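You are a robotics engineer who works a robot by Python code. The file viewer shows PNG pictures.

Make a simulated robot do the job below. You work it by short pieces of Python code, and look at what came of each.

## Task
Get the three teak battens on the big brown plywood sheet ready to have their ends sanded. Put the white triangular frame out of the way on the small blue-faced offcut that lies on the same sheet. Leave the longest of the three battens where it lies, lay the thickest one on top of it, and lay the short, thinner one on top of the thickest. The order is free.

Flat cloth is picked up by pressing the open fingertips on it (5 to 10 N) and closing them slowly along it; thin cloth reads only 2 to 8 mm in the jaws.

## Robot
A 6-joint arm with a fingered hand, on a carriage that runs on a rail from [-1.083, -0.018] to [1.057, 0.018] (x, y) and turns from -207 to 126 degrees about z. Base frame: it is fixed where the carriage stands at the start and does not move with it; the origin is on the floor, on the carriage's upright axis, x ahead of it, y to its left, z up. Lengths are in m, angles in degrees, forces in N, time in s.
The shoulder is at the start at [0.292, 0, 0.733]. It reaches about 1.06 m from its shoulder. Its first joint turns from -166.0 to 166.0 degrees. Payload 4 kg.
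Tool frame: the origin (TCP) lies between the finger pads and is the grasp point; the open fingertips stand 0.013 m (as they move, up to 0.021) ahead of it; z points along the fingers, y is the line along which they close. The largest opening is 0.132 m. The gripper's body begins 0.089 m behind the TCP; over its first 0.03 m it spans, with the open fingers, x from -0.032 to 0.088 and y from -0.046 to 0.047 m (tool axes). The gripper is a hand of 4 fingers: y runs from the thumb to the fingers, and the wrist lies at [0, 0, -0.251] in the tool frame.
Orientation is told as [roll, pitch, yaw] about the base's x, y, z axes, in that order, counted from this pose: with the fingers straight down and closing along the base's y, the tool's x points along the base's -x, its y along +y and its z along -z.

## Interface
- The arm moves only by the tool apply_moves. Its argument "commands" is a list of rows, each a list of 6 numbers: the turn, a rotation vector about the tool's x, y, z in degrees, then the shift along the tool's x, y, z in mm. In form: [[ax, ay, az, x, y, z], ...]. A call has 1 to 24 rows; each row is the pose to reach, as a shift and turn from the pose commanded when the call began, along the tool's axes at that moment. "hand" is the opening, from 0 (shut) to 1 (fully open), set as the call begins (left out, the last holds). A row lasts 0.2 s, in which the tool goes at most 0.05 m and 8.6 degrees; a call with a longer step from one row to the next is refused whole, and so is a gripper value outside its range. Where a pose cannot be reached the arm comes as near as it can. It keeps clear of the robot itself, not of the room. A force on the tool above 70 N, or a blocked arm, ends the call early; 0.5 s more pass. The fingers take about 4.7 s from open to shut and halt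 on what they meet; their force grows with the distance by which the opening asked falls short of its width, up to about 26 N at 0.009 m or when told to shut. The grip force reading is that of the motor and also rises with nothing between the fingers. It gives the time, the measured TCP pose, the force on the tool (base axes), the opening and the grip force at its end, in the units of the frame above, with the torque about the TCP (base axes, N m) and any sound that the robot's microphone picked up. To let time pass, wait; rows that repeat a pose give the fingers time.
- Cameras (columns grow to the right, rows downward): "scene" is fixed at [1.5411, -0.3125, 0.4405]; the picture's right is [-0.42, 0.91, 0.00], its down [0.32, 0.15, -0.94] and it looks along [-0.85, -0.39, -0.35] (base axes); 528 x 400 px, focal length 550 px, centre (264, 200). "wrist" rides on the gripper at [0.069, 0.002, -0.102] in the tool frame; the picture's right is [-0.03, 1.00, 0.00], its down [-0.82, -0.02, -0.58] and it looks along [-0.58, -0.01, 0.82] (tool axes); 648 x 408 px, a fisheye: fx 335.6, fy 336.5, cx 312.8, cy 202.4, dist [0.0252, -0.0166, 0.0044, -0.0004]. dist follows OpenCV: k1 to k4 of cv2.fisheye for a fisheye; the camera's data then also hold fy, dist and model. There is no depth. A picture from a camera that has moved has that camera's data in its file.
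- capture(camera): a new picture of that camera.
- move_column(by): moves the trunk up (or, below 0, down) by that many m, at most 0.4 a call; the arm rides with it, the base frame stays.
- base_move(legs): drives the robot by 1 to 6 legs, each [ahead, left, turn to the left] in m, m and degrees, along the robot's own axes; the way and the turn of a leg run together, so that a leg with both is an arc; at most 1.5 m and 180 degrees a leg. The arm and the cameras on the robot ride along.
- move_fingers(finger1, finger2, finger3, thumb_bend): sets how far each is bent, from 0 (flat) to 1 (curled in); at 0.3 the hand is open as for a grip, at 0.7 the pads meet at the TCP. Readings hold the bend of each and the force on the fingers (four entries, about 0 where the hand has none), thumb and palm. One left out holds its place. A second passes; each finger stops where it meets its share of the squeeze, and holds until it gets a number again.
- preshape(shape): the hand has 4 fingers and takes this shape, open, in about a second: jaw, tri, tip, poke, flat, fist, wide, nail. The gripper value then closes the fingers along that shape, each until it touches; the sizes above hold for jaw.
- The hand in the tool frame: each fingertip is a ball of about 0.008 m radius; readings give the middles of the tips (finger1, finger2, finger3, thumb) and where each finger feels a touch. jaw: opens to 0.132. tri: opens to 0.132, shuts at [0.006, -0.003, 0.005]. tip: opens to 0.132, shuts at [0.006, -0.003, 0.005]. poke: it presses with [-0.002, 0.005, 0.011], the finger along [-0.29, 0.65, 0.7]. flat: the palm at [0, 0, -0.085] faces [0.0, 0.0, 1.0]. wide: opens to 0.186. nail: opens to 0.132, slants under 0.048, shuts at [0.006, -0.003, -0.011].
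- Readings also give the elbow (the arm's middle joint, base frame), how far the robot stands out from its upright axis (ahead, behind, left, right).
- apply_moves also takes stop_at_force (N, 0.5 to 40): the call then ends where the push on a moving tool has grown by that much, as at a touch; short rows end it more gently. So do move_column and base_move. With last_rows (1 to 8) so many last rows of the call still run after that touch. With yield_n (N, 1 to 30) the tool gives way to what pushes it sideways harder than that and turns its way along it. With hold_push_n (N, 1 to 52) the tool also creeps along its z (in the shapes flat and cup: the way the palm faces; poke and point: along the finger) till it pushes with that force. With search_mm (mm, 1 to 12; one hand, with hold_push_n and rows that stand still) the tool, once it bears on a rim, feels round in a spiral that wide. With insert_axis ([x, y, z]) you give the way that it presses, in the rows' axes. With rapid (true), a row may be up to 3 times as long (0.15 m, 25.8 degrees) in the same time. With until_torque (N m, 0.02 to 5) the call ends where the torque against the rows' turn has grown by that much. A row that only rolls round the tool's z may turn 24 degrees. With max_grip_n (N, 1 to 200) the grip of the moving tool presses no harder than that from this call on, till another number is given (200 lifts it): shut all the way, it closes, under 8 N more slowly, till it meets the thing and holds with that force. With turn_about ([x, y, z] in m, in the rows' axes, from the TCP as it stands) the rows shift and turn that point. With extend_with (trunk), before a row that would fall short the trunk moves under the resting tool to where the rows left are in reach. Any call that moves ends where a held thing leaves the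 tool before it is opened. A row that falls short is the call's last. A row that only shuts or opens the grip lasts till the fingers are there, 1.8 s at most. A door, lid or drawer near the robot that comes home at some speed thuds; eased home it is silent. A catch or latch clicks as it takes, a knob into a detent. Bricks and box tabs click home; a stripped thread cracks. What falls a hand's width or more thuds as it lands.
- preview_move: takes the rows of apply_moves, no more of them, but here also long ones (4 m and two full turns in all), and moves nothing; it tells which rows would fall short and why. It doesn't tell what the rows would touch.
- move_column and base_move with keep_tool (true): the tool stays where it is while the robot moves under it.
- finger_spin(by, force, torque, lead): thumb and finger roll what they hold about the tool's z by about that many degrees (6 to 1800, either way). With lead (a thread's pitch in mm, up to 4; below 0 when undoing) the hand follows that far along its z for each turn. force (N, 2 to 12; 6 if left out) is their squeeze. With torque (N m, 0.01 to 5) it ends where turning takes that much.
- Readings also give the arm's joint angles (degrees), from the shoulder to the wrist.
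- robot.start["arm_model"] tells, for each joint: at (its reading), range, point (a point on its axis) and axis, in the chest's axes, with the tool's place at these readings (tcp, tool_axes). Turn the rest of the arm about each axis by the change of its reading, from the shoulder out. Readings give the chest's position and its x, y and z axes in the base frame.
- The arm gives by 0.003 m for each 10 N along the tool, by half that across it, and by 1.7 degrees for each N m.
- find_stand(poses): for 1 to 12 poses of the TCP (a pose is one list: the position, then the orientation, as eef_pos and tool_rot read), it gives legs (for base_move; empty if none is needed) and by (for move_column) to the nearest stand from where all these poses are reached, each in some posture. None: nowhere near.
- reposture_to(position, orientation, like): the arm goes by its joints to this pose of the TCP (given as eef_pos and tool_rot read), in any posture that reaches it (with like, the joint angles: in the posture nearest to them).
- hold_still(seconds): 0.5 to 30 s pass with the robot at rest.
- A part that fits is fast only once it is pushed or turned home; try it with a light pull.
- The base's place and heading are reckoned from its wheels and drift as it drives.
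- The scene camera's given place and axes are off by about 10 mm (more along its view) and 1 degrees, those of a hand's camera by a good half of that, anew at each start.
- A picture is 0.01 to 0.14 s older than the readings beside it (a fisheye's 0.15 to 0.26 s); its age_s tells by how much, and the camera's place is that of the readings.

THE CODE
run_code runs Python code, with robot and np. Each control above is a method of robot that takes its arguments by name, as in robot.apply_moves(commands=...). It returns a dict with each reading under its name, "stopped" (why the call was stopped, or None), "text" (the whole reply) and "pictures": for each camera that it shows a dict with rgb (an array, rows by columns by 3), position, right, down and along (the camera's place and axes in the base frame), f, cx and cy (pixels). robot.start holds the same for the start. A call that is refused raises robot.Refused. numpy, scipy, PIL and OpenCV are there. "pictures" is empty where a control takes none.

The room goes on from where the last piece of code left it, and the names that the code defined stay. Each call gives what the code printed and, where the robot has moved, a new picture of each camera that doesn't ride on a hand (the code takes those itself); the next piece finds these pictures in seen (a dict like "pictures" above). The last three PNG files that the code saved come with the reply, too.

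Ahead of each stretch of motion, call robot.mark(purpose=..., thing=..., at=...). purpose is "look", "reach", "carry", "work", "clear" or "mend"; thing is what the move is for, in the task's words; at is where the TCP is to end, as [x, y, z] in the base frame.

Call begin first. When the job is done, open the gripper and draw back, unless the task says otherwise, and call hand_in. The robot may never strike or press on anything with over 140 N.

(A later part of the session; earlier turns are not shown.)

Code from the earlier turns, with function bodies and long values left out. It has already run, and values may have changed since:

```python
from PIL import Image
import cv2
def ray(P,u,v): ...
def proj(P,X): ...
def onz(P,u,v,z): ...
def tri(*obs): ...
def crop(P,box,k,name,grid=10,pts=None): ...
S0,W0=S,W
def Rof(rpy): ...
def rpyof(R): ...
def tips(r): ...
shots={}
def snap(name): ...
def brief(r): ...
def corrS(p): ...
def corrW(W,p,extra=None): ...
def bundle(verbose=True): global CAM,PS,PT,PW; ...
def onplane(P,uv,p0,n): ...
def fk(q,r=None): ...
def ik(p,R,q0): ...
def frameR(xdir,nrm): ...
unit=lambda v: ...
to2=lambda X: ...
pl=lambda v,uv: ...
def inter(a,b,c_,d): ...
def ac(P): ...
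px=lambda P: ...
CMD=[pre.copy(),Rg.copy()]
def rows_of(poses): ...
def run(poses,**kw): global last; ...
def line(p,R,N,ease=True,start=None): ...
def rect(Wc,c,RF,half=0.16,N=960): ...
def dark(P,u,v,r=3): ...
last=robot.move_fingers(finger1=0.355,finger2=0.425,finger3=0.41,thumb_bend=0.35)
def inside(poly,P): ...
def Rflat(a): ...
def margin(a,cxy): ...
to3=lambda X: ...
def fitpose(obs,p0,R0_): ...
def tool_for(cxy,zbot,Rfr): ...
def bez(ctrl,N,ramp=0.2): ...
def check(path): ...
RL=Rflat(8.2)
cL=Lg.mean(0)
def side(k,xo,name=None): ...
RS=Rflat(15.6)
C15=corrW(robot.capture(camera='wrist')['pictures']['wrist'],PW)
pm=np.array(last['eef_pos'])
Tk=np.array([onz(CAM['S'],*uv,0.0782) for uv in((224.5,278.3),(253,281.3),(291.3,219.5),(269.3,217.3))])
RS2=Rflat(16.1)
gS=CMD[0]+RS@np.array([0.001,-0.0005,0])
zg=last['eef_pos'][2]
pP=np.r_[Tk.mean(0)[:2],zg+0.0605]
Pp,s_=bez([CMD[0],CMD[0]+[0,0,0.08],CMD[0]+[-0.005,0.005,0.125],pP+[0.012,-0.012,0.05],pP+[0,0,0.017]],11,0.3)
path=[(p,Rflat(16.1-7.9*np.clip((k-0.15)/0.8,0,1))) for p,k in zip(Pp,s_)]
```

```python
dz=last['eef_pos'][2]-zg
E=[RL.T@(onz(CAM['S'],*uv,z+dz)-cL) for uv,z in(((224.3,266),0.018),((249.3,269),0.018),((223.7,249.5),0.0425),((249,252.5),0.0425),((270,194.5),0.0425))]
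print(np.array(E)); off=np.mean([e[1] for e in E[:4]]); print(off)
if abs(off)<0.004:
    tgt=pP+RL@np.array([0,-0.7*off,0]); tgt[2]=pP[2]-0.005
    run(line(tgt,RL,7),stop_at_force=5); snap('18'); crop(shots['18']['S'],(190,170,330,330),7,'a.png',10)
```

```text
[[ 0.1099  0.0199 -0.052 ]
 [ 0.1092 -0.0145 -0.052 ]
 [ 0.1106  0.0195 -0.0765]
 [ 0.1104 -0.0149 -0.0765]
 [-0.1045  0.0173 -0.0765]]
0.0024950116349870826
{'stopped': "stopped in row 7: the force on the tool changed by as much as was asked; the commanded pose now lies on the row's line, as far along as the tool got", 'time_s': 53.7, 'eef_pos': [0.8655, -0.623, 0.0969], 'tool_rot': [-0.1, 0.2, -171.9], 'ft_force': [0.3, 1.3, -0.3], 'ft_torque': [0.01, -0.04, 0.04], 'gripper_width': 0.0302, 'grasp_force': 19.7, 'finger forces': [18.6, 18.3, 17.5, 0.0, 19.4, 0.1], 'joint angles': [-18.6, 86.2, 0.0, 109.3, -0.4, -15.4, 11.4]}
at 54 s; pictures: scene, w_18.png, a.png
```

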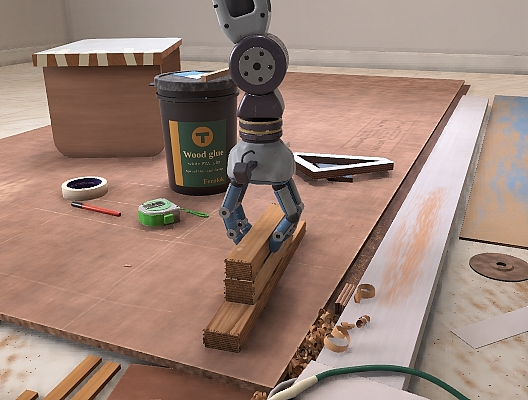

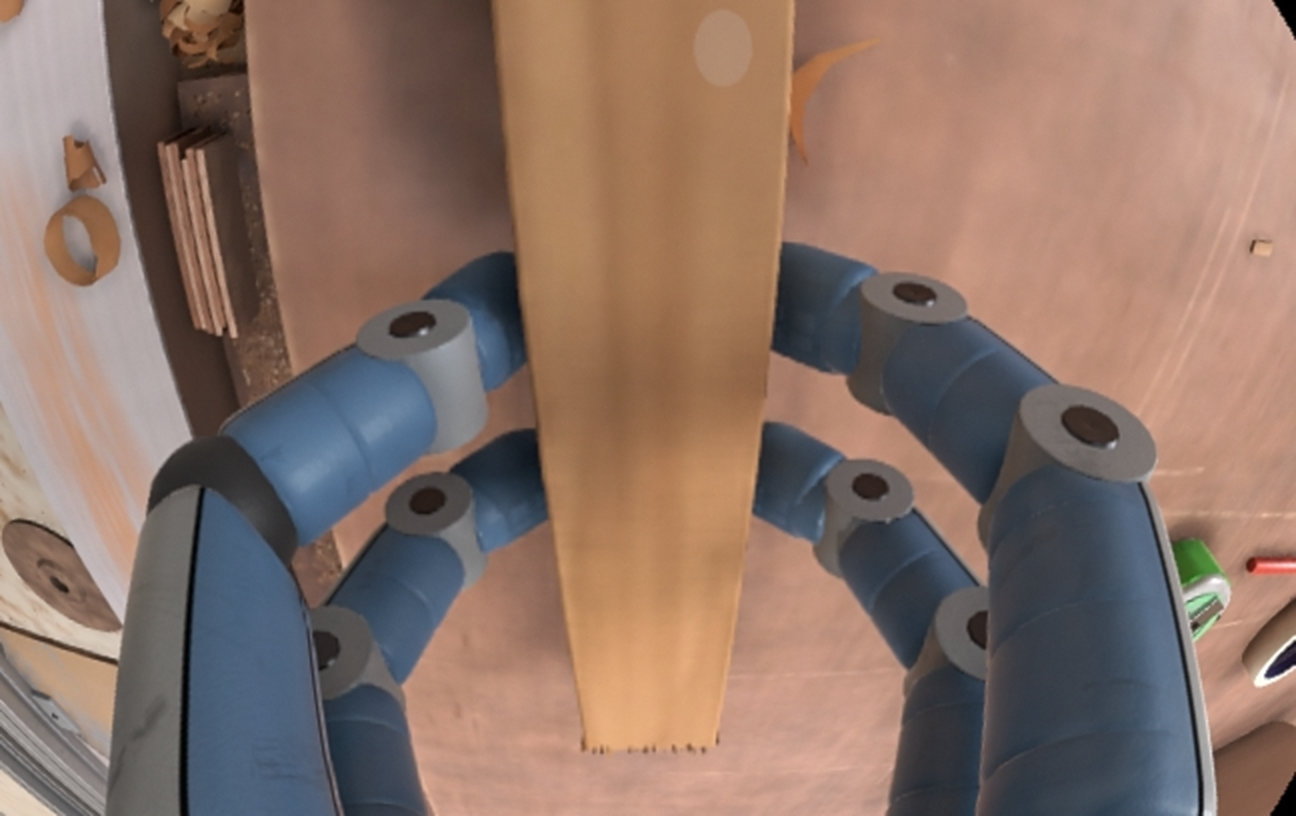

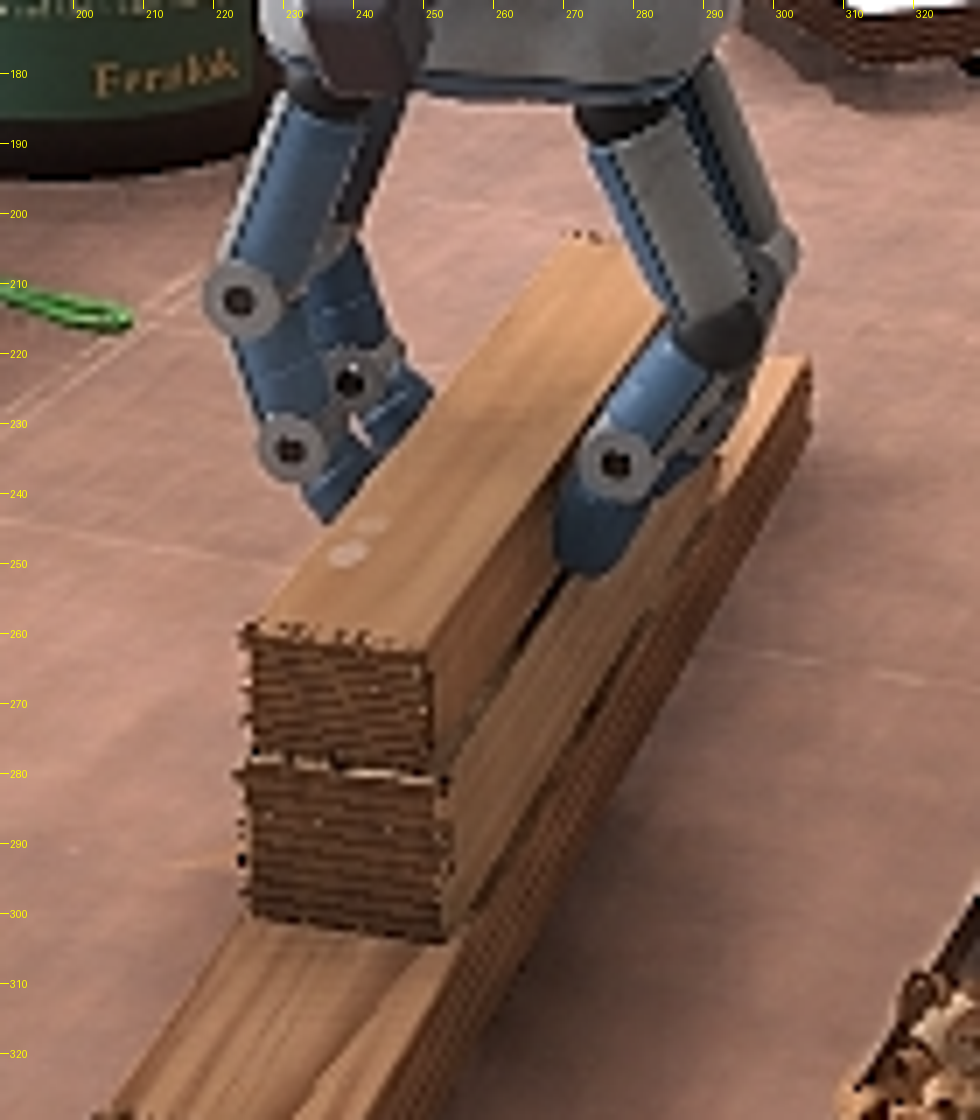

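```python
p0=CMD[0].copy(); pend=p0+[0,0,0.16]
robot.mark(purpose='clear',thing='short, thinner batten',at=pend.round(4).tolist())
path=[(p0-[0,0,0.0006],RL)]*4+line(pend,RL,7,start=(p0,RL))
if check(path):
    run(path,hand=0.65); print(last['text'])
snap('19'); Image.fromarray(shots['19']['S']['rgb']).resize((1584,1200),Image.LANCZOS).save('a.png')
a=cv2.GaussianBlur(S0['rgb'],(3,3),0).astype(float);b=cv2.GaussianBlur(shots['19']['S']['rgb'],(3,3),0).astype(float)
Image.fromarray(np.clip(np.abs(a-b*np.median(a/(b+1e-6)))*3,0,255).astype(np.uint8)).resize((1056,800)).save('b.png')
```

```text
max step 0.0285 0.2 every row is in reach
fingertips at the last pose, as now bent (base frame): [[0.888, -0.642, 0.251], [0.852, -0.647, 0.251], [0.846, -0.603, 0.251], [0.881, -0.598, 0.251]]
{'stopped': None, 'time_s': 56.4, 'eef_pos': [0.865, -0.6244, 0.2572], 'tool_rot': [0.2, -0.3, -172.0], 'ft_force': [-0.7, 0.1, -0.4], 'ft_torque': [0.0, 0.04, -0.01], 'gripper_width': 0.0832, 'grasp_force': 0.1, 'finger forces': [0.1, 0.1, 0.1, 0.1, 0.0, 0.1], 'joint angles': [-18.8, 63.7, 0.0, 127.5, 2.0, -11.2, 9.2]}
time_s: 56.4
eef_pos: [0.865, -0.6244, 0.2572]
tool_rot: [0.2, -0.3, -172.0]
ft_force: [-0.7, 0.1, -0.4]
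ft_torque: [0.0, 0.04, -0.01]
gripper_width: 0.0832
grasp_force: 0.1
shape: jaw
bend: [0.44, 0.44, 0.44, 0.45]
finger forces: [0.1, 0.1, 0.1, 0.1, 0.0, 0.1]
fingertips: [[0.0178, 0.0504, 0.0045], [-0.0178, 0.051, 0.0047], [-0.0175, -0.0508, 0.0048], [0.019, -0.0506, 0.0049]]
joint angles: [-18.8, 63.7, 0.0, 127.5, 2.0, -11.2, 9.2]
elbow: [0.8784, -0.654, 0.8833]
joints allow a turn about the tool's z of: [160.0, -180.0]
trunk travel left (down, up): [-0.048, 0.58]
robot x, y, heading: [0.7459, 0.0116, -89.3]
stands out: [0.745, 0.3, 0.544, 2.058]
chest position: [0.7463, -0.2796, 0.7322]
chest axes: [[0.0088, -1.0, 0.0], [1.0, 0.0088, 0.0], [0.0, 0.0, 1.0]]
at 56 s; pictures: scene, w_19.png, a.png, b.png
```

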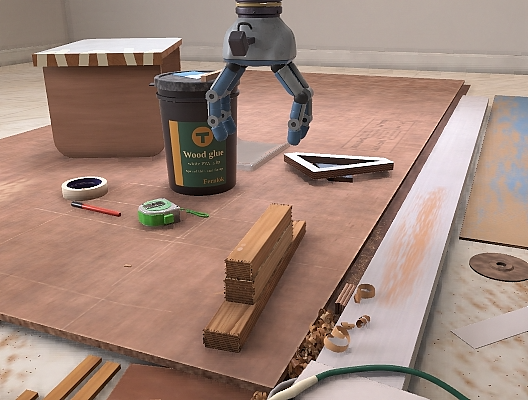

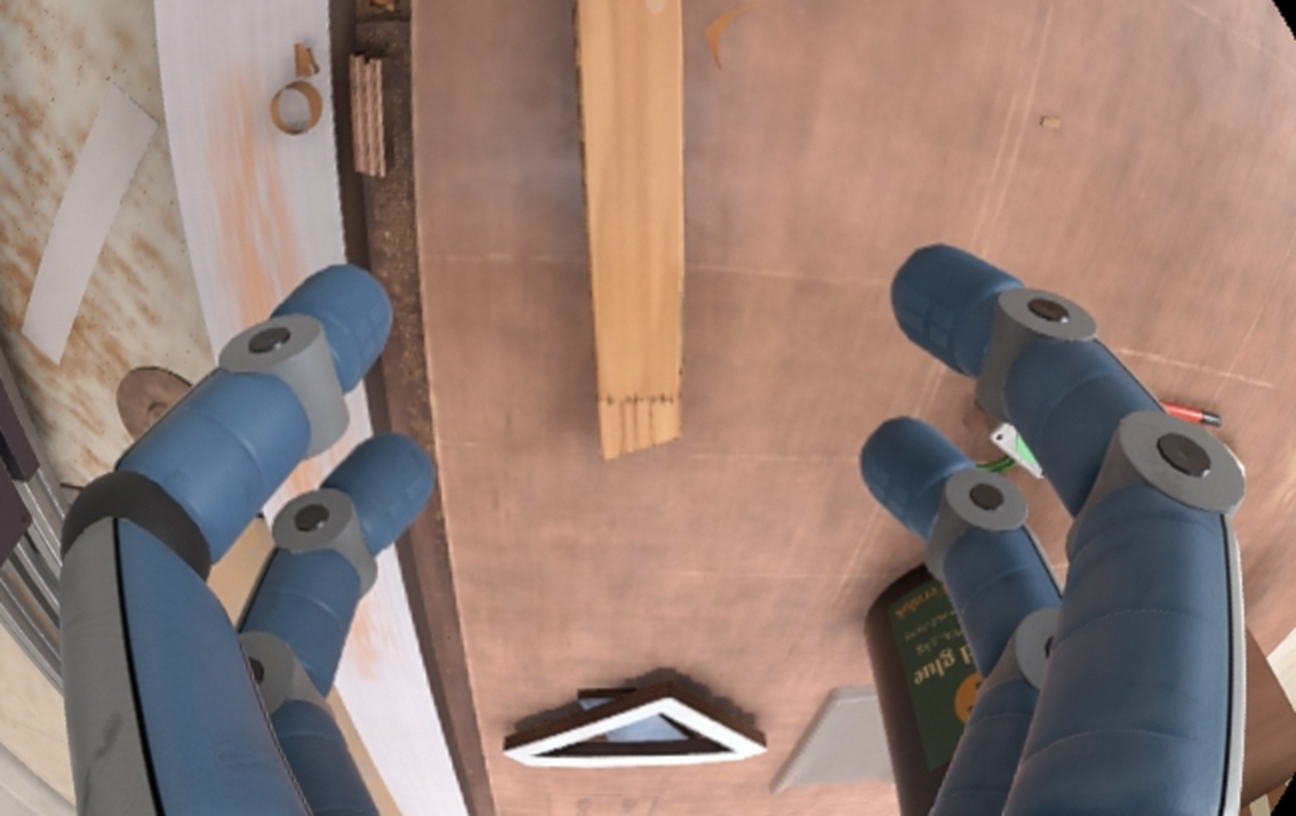

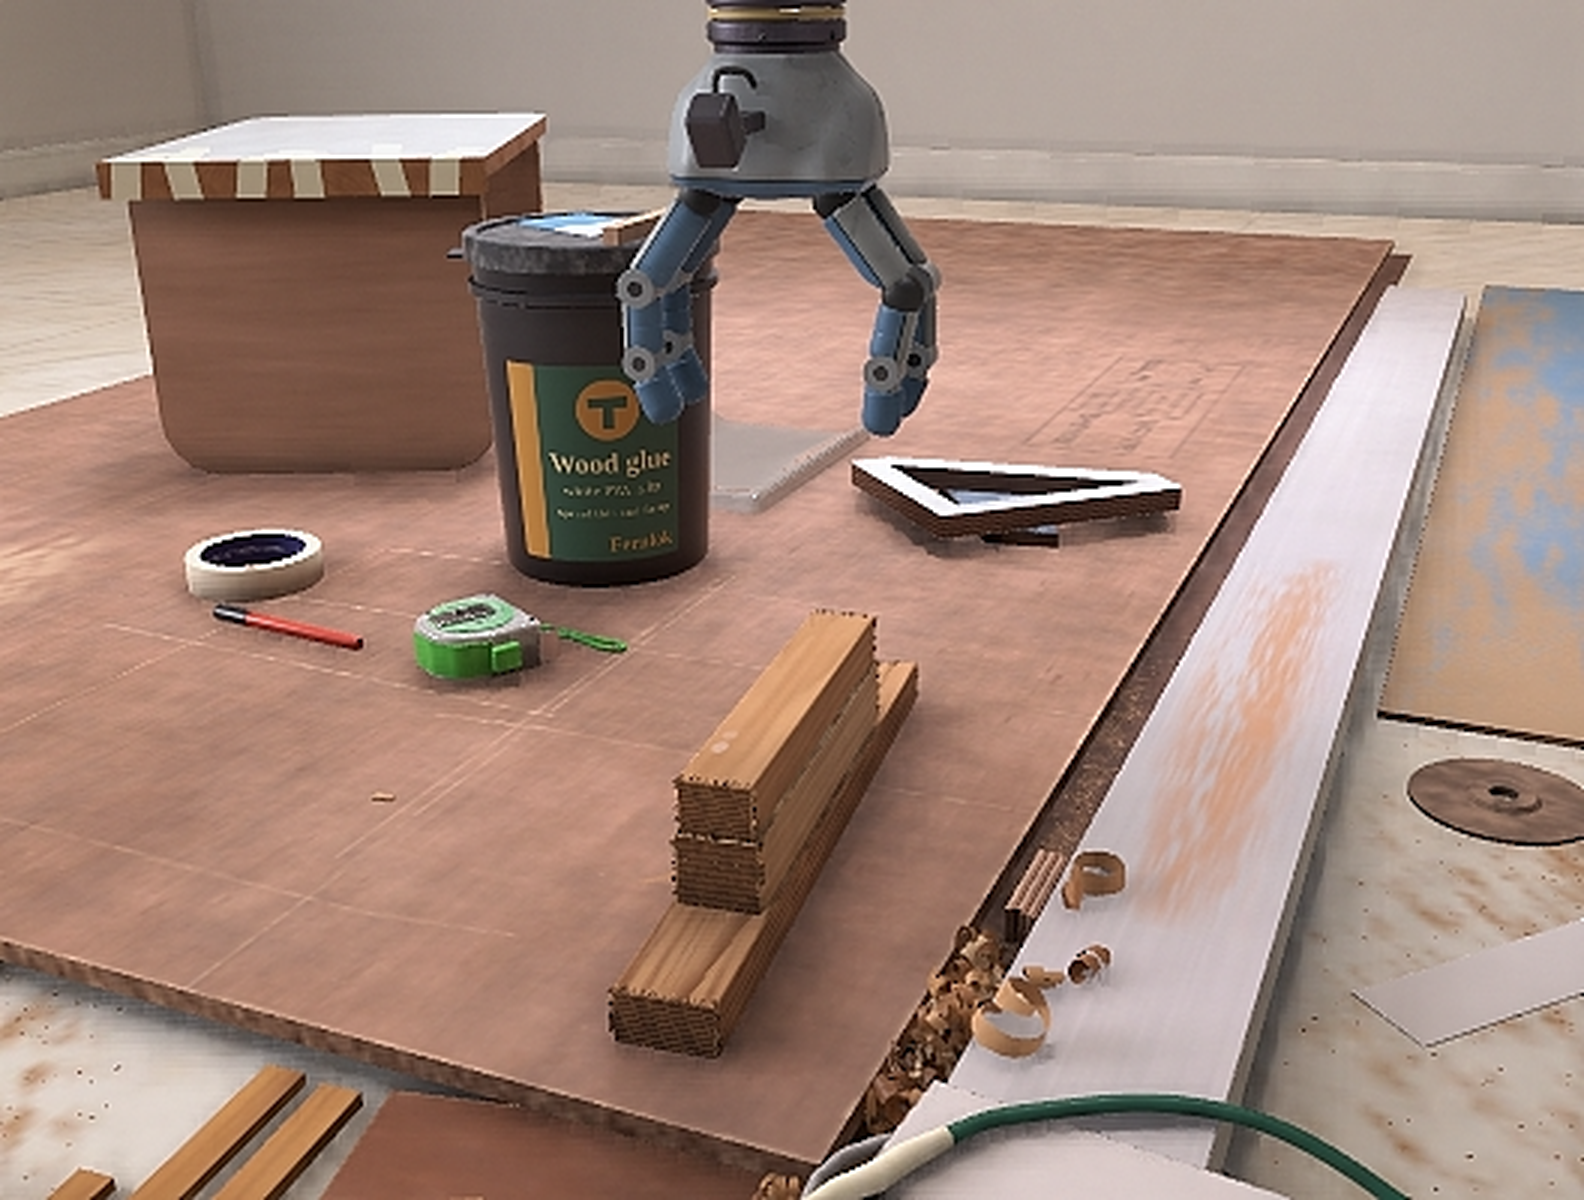

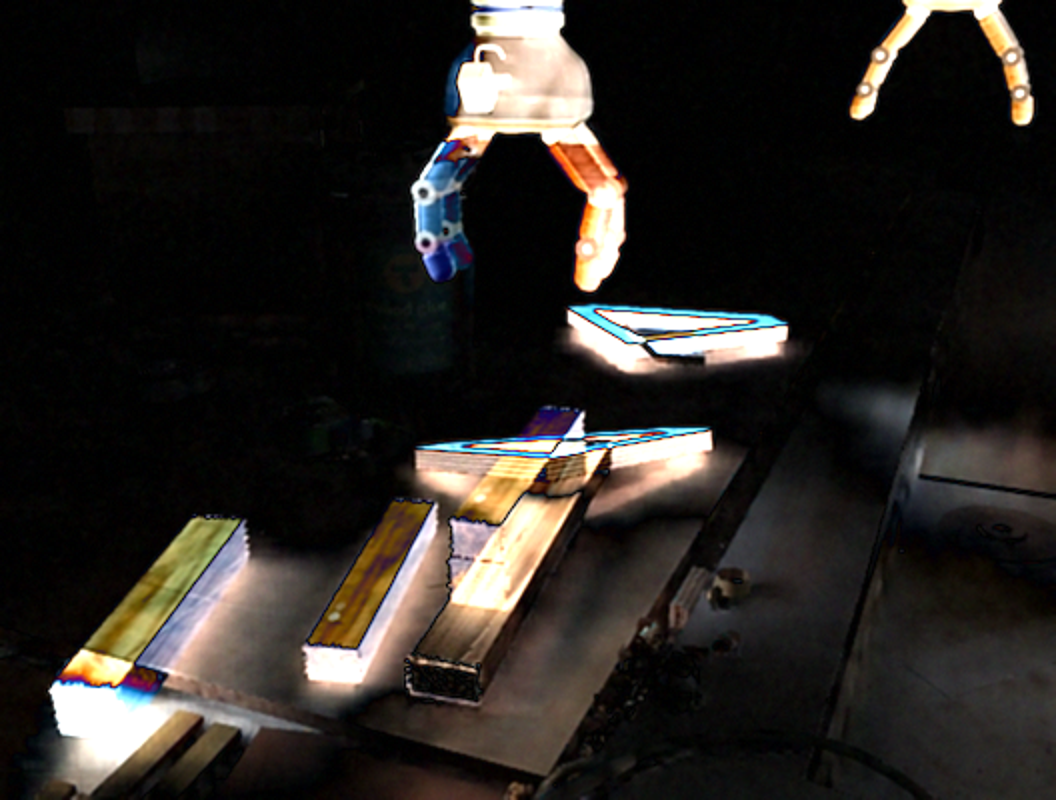

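Request:
hand_in()

```text
Handed in.
```

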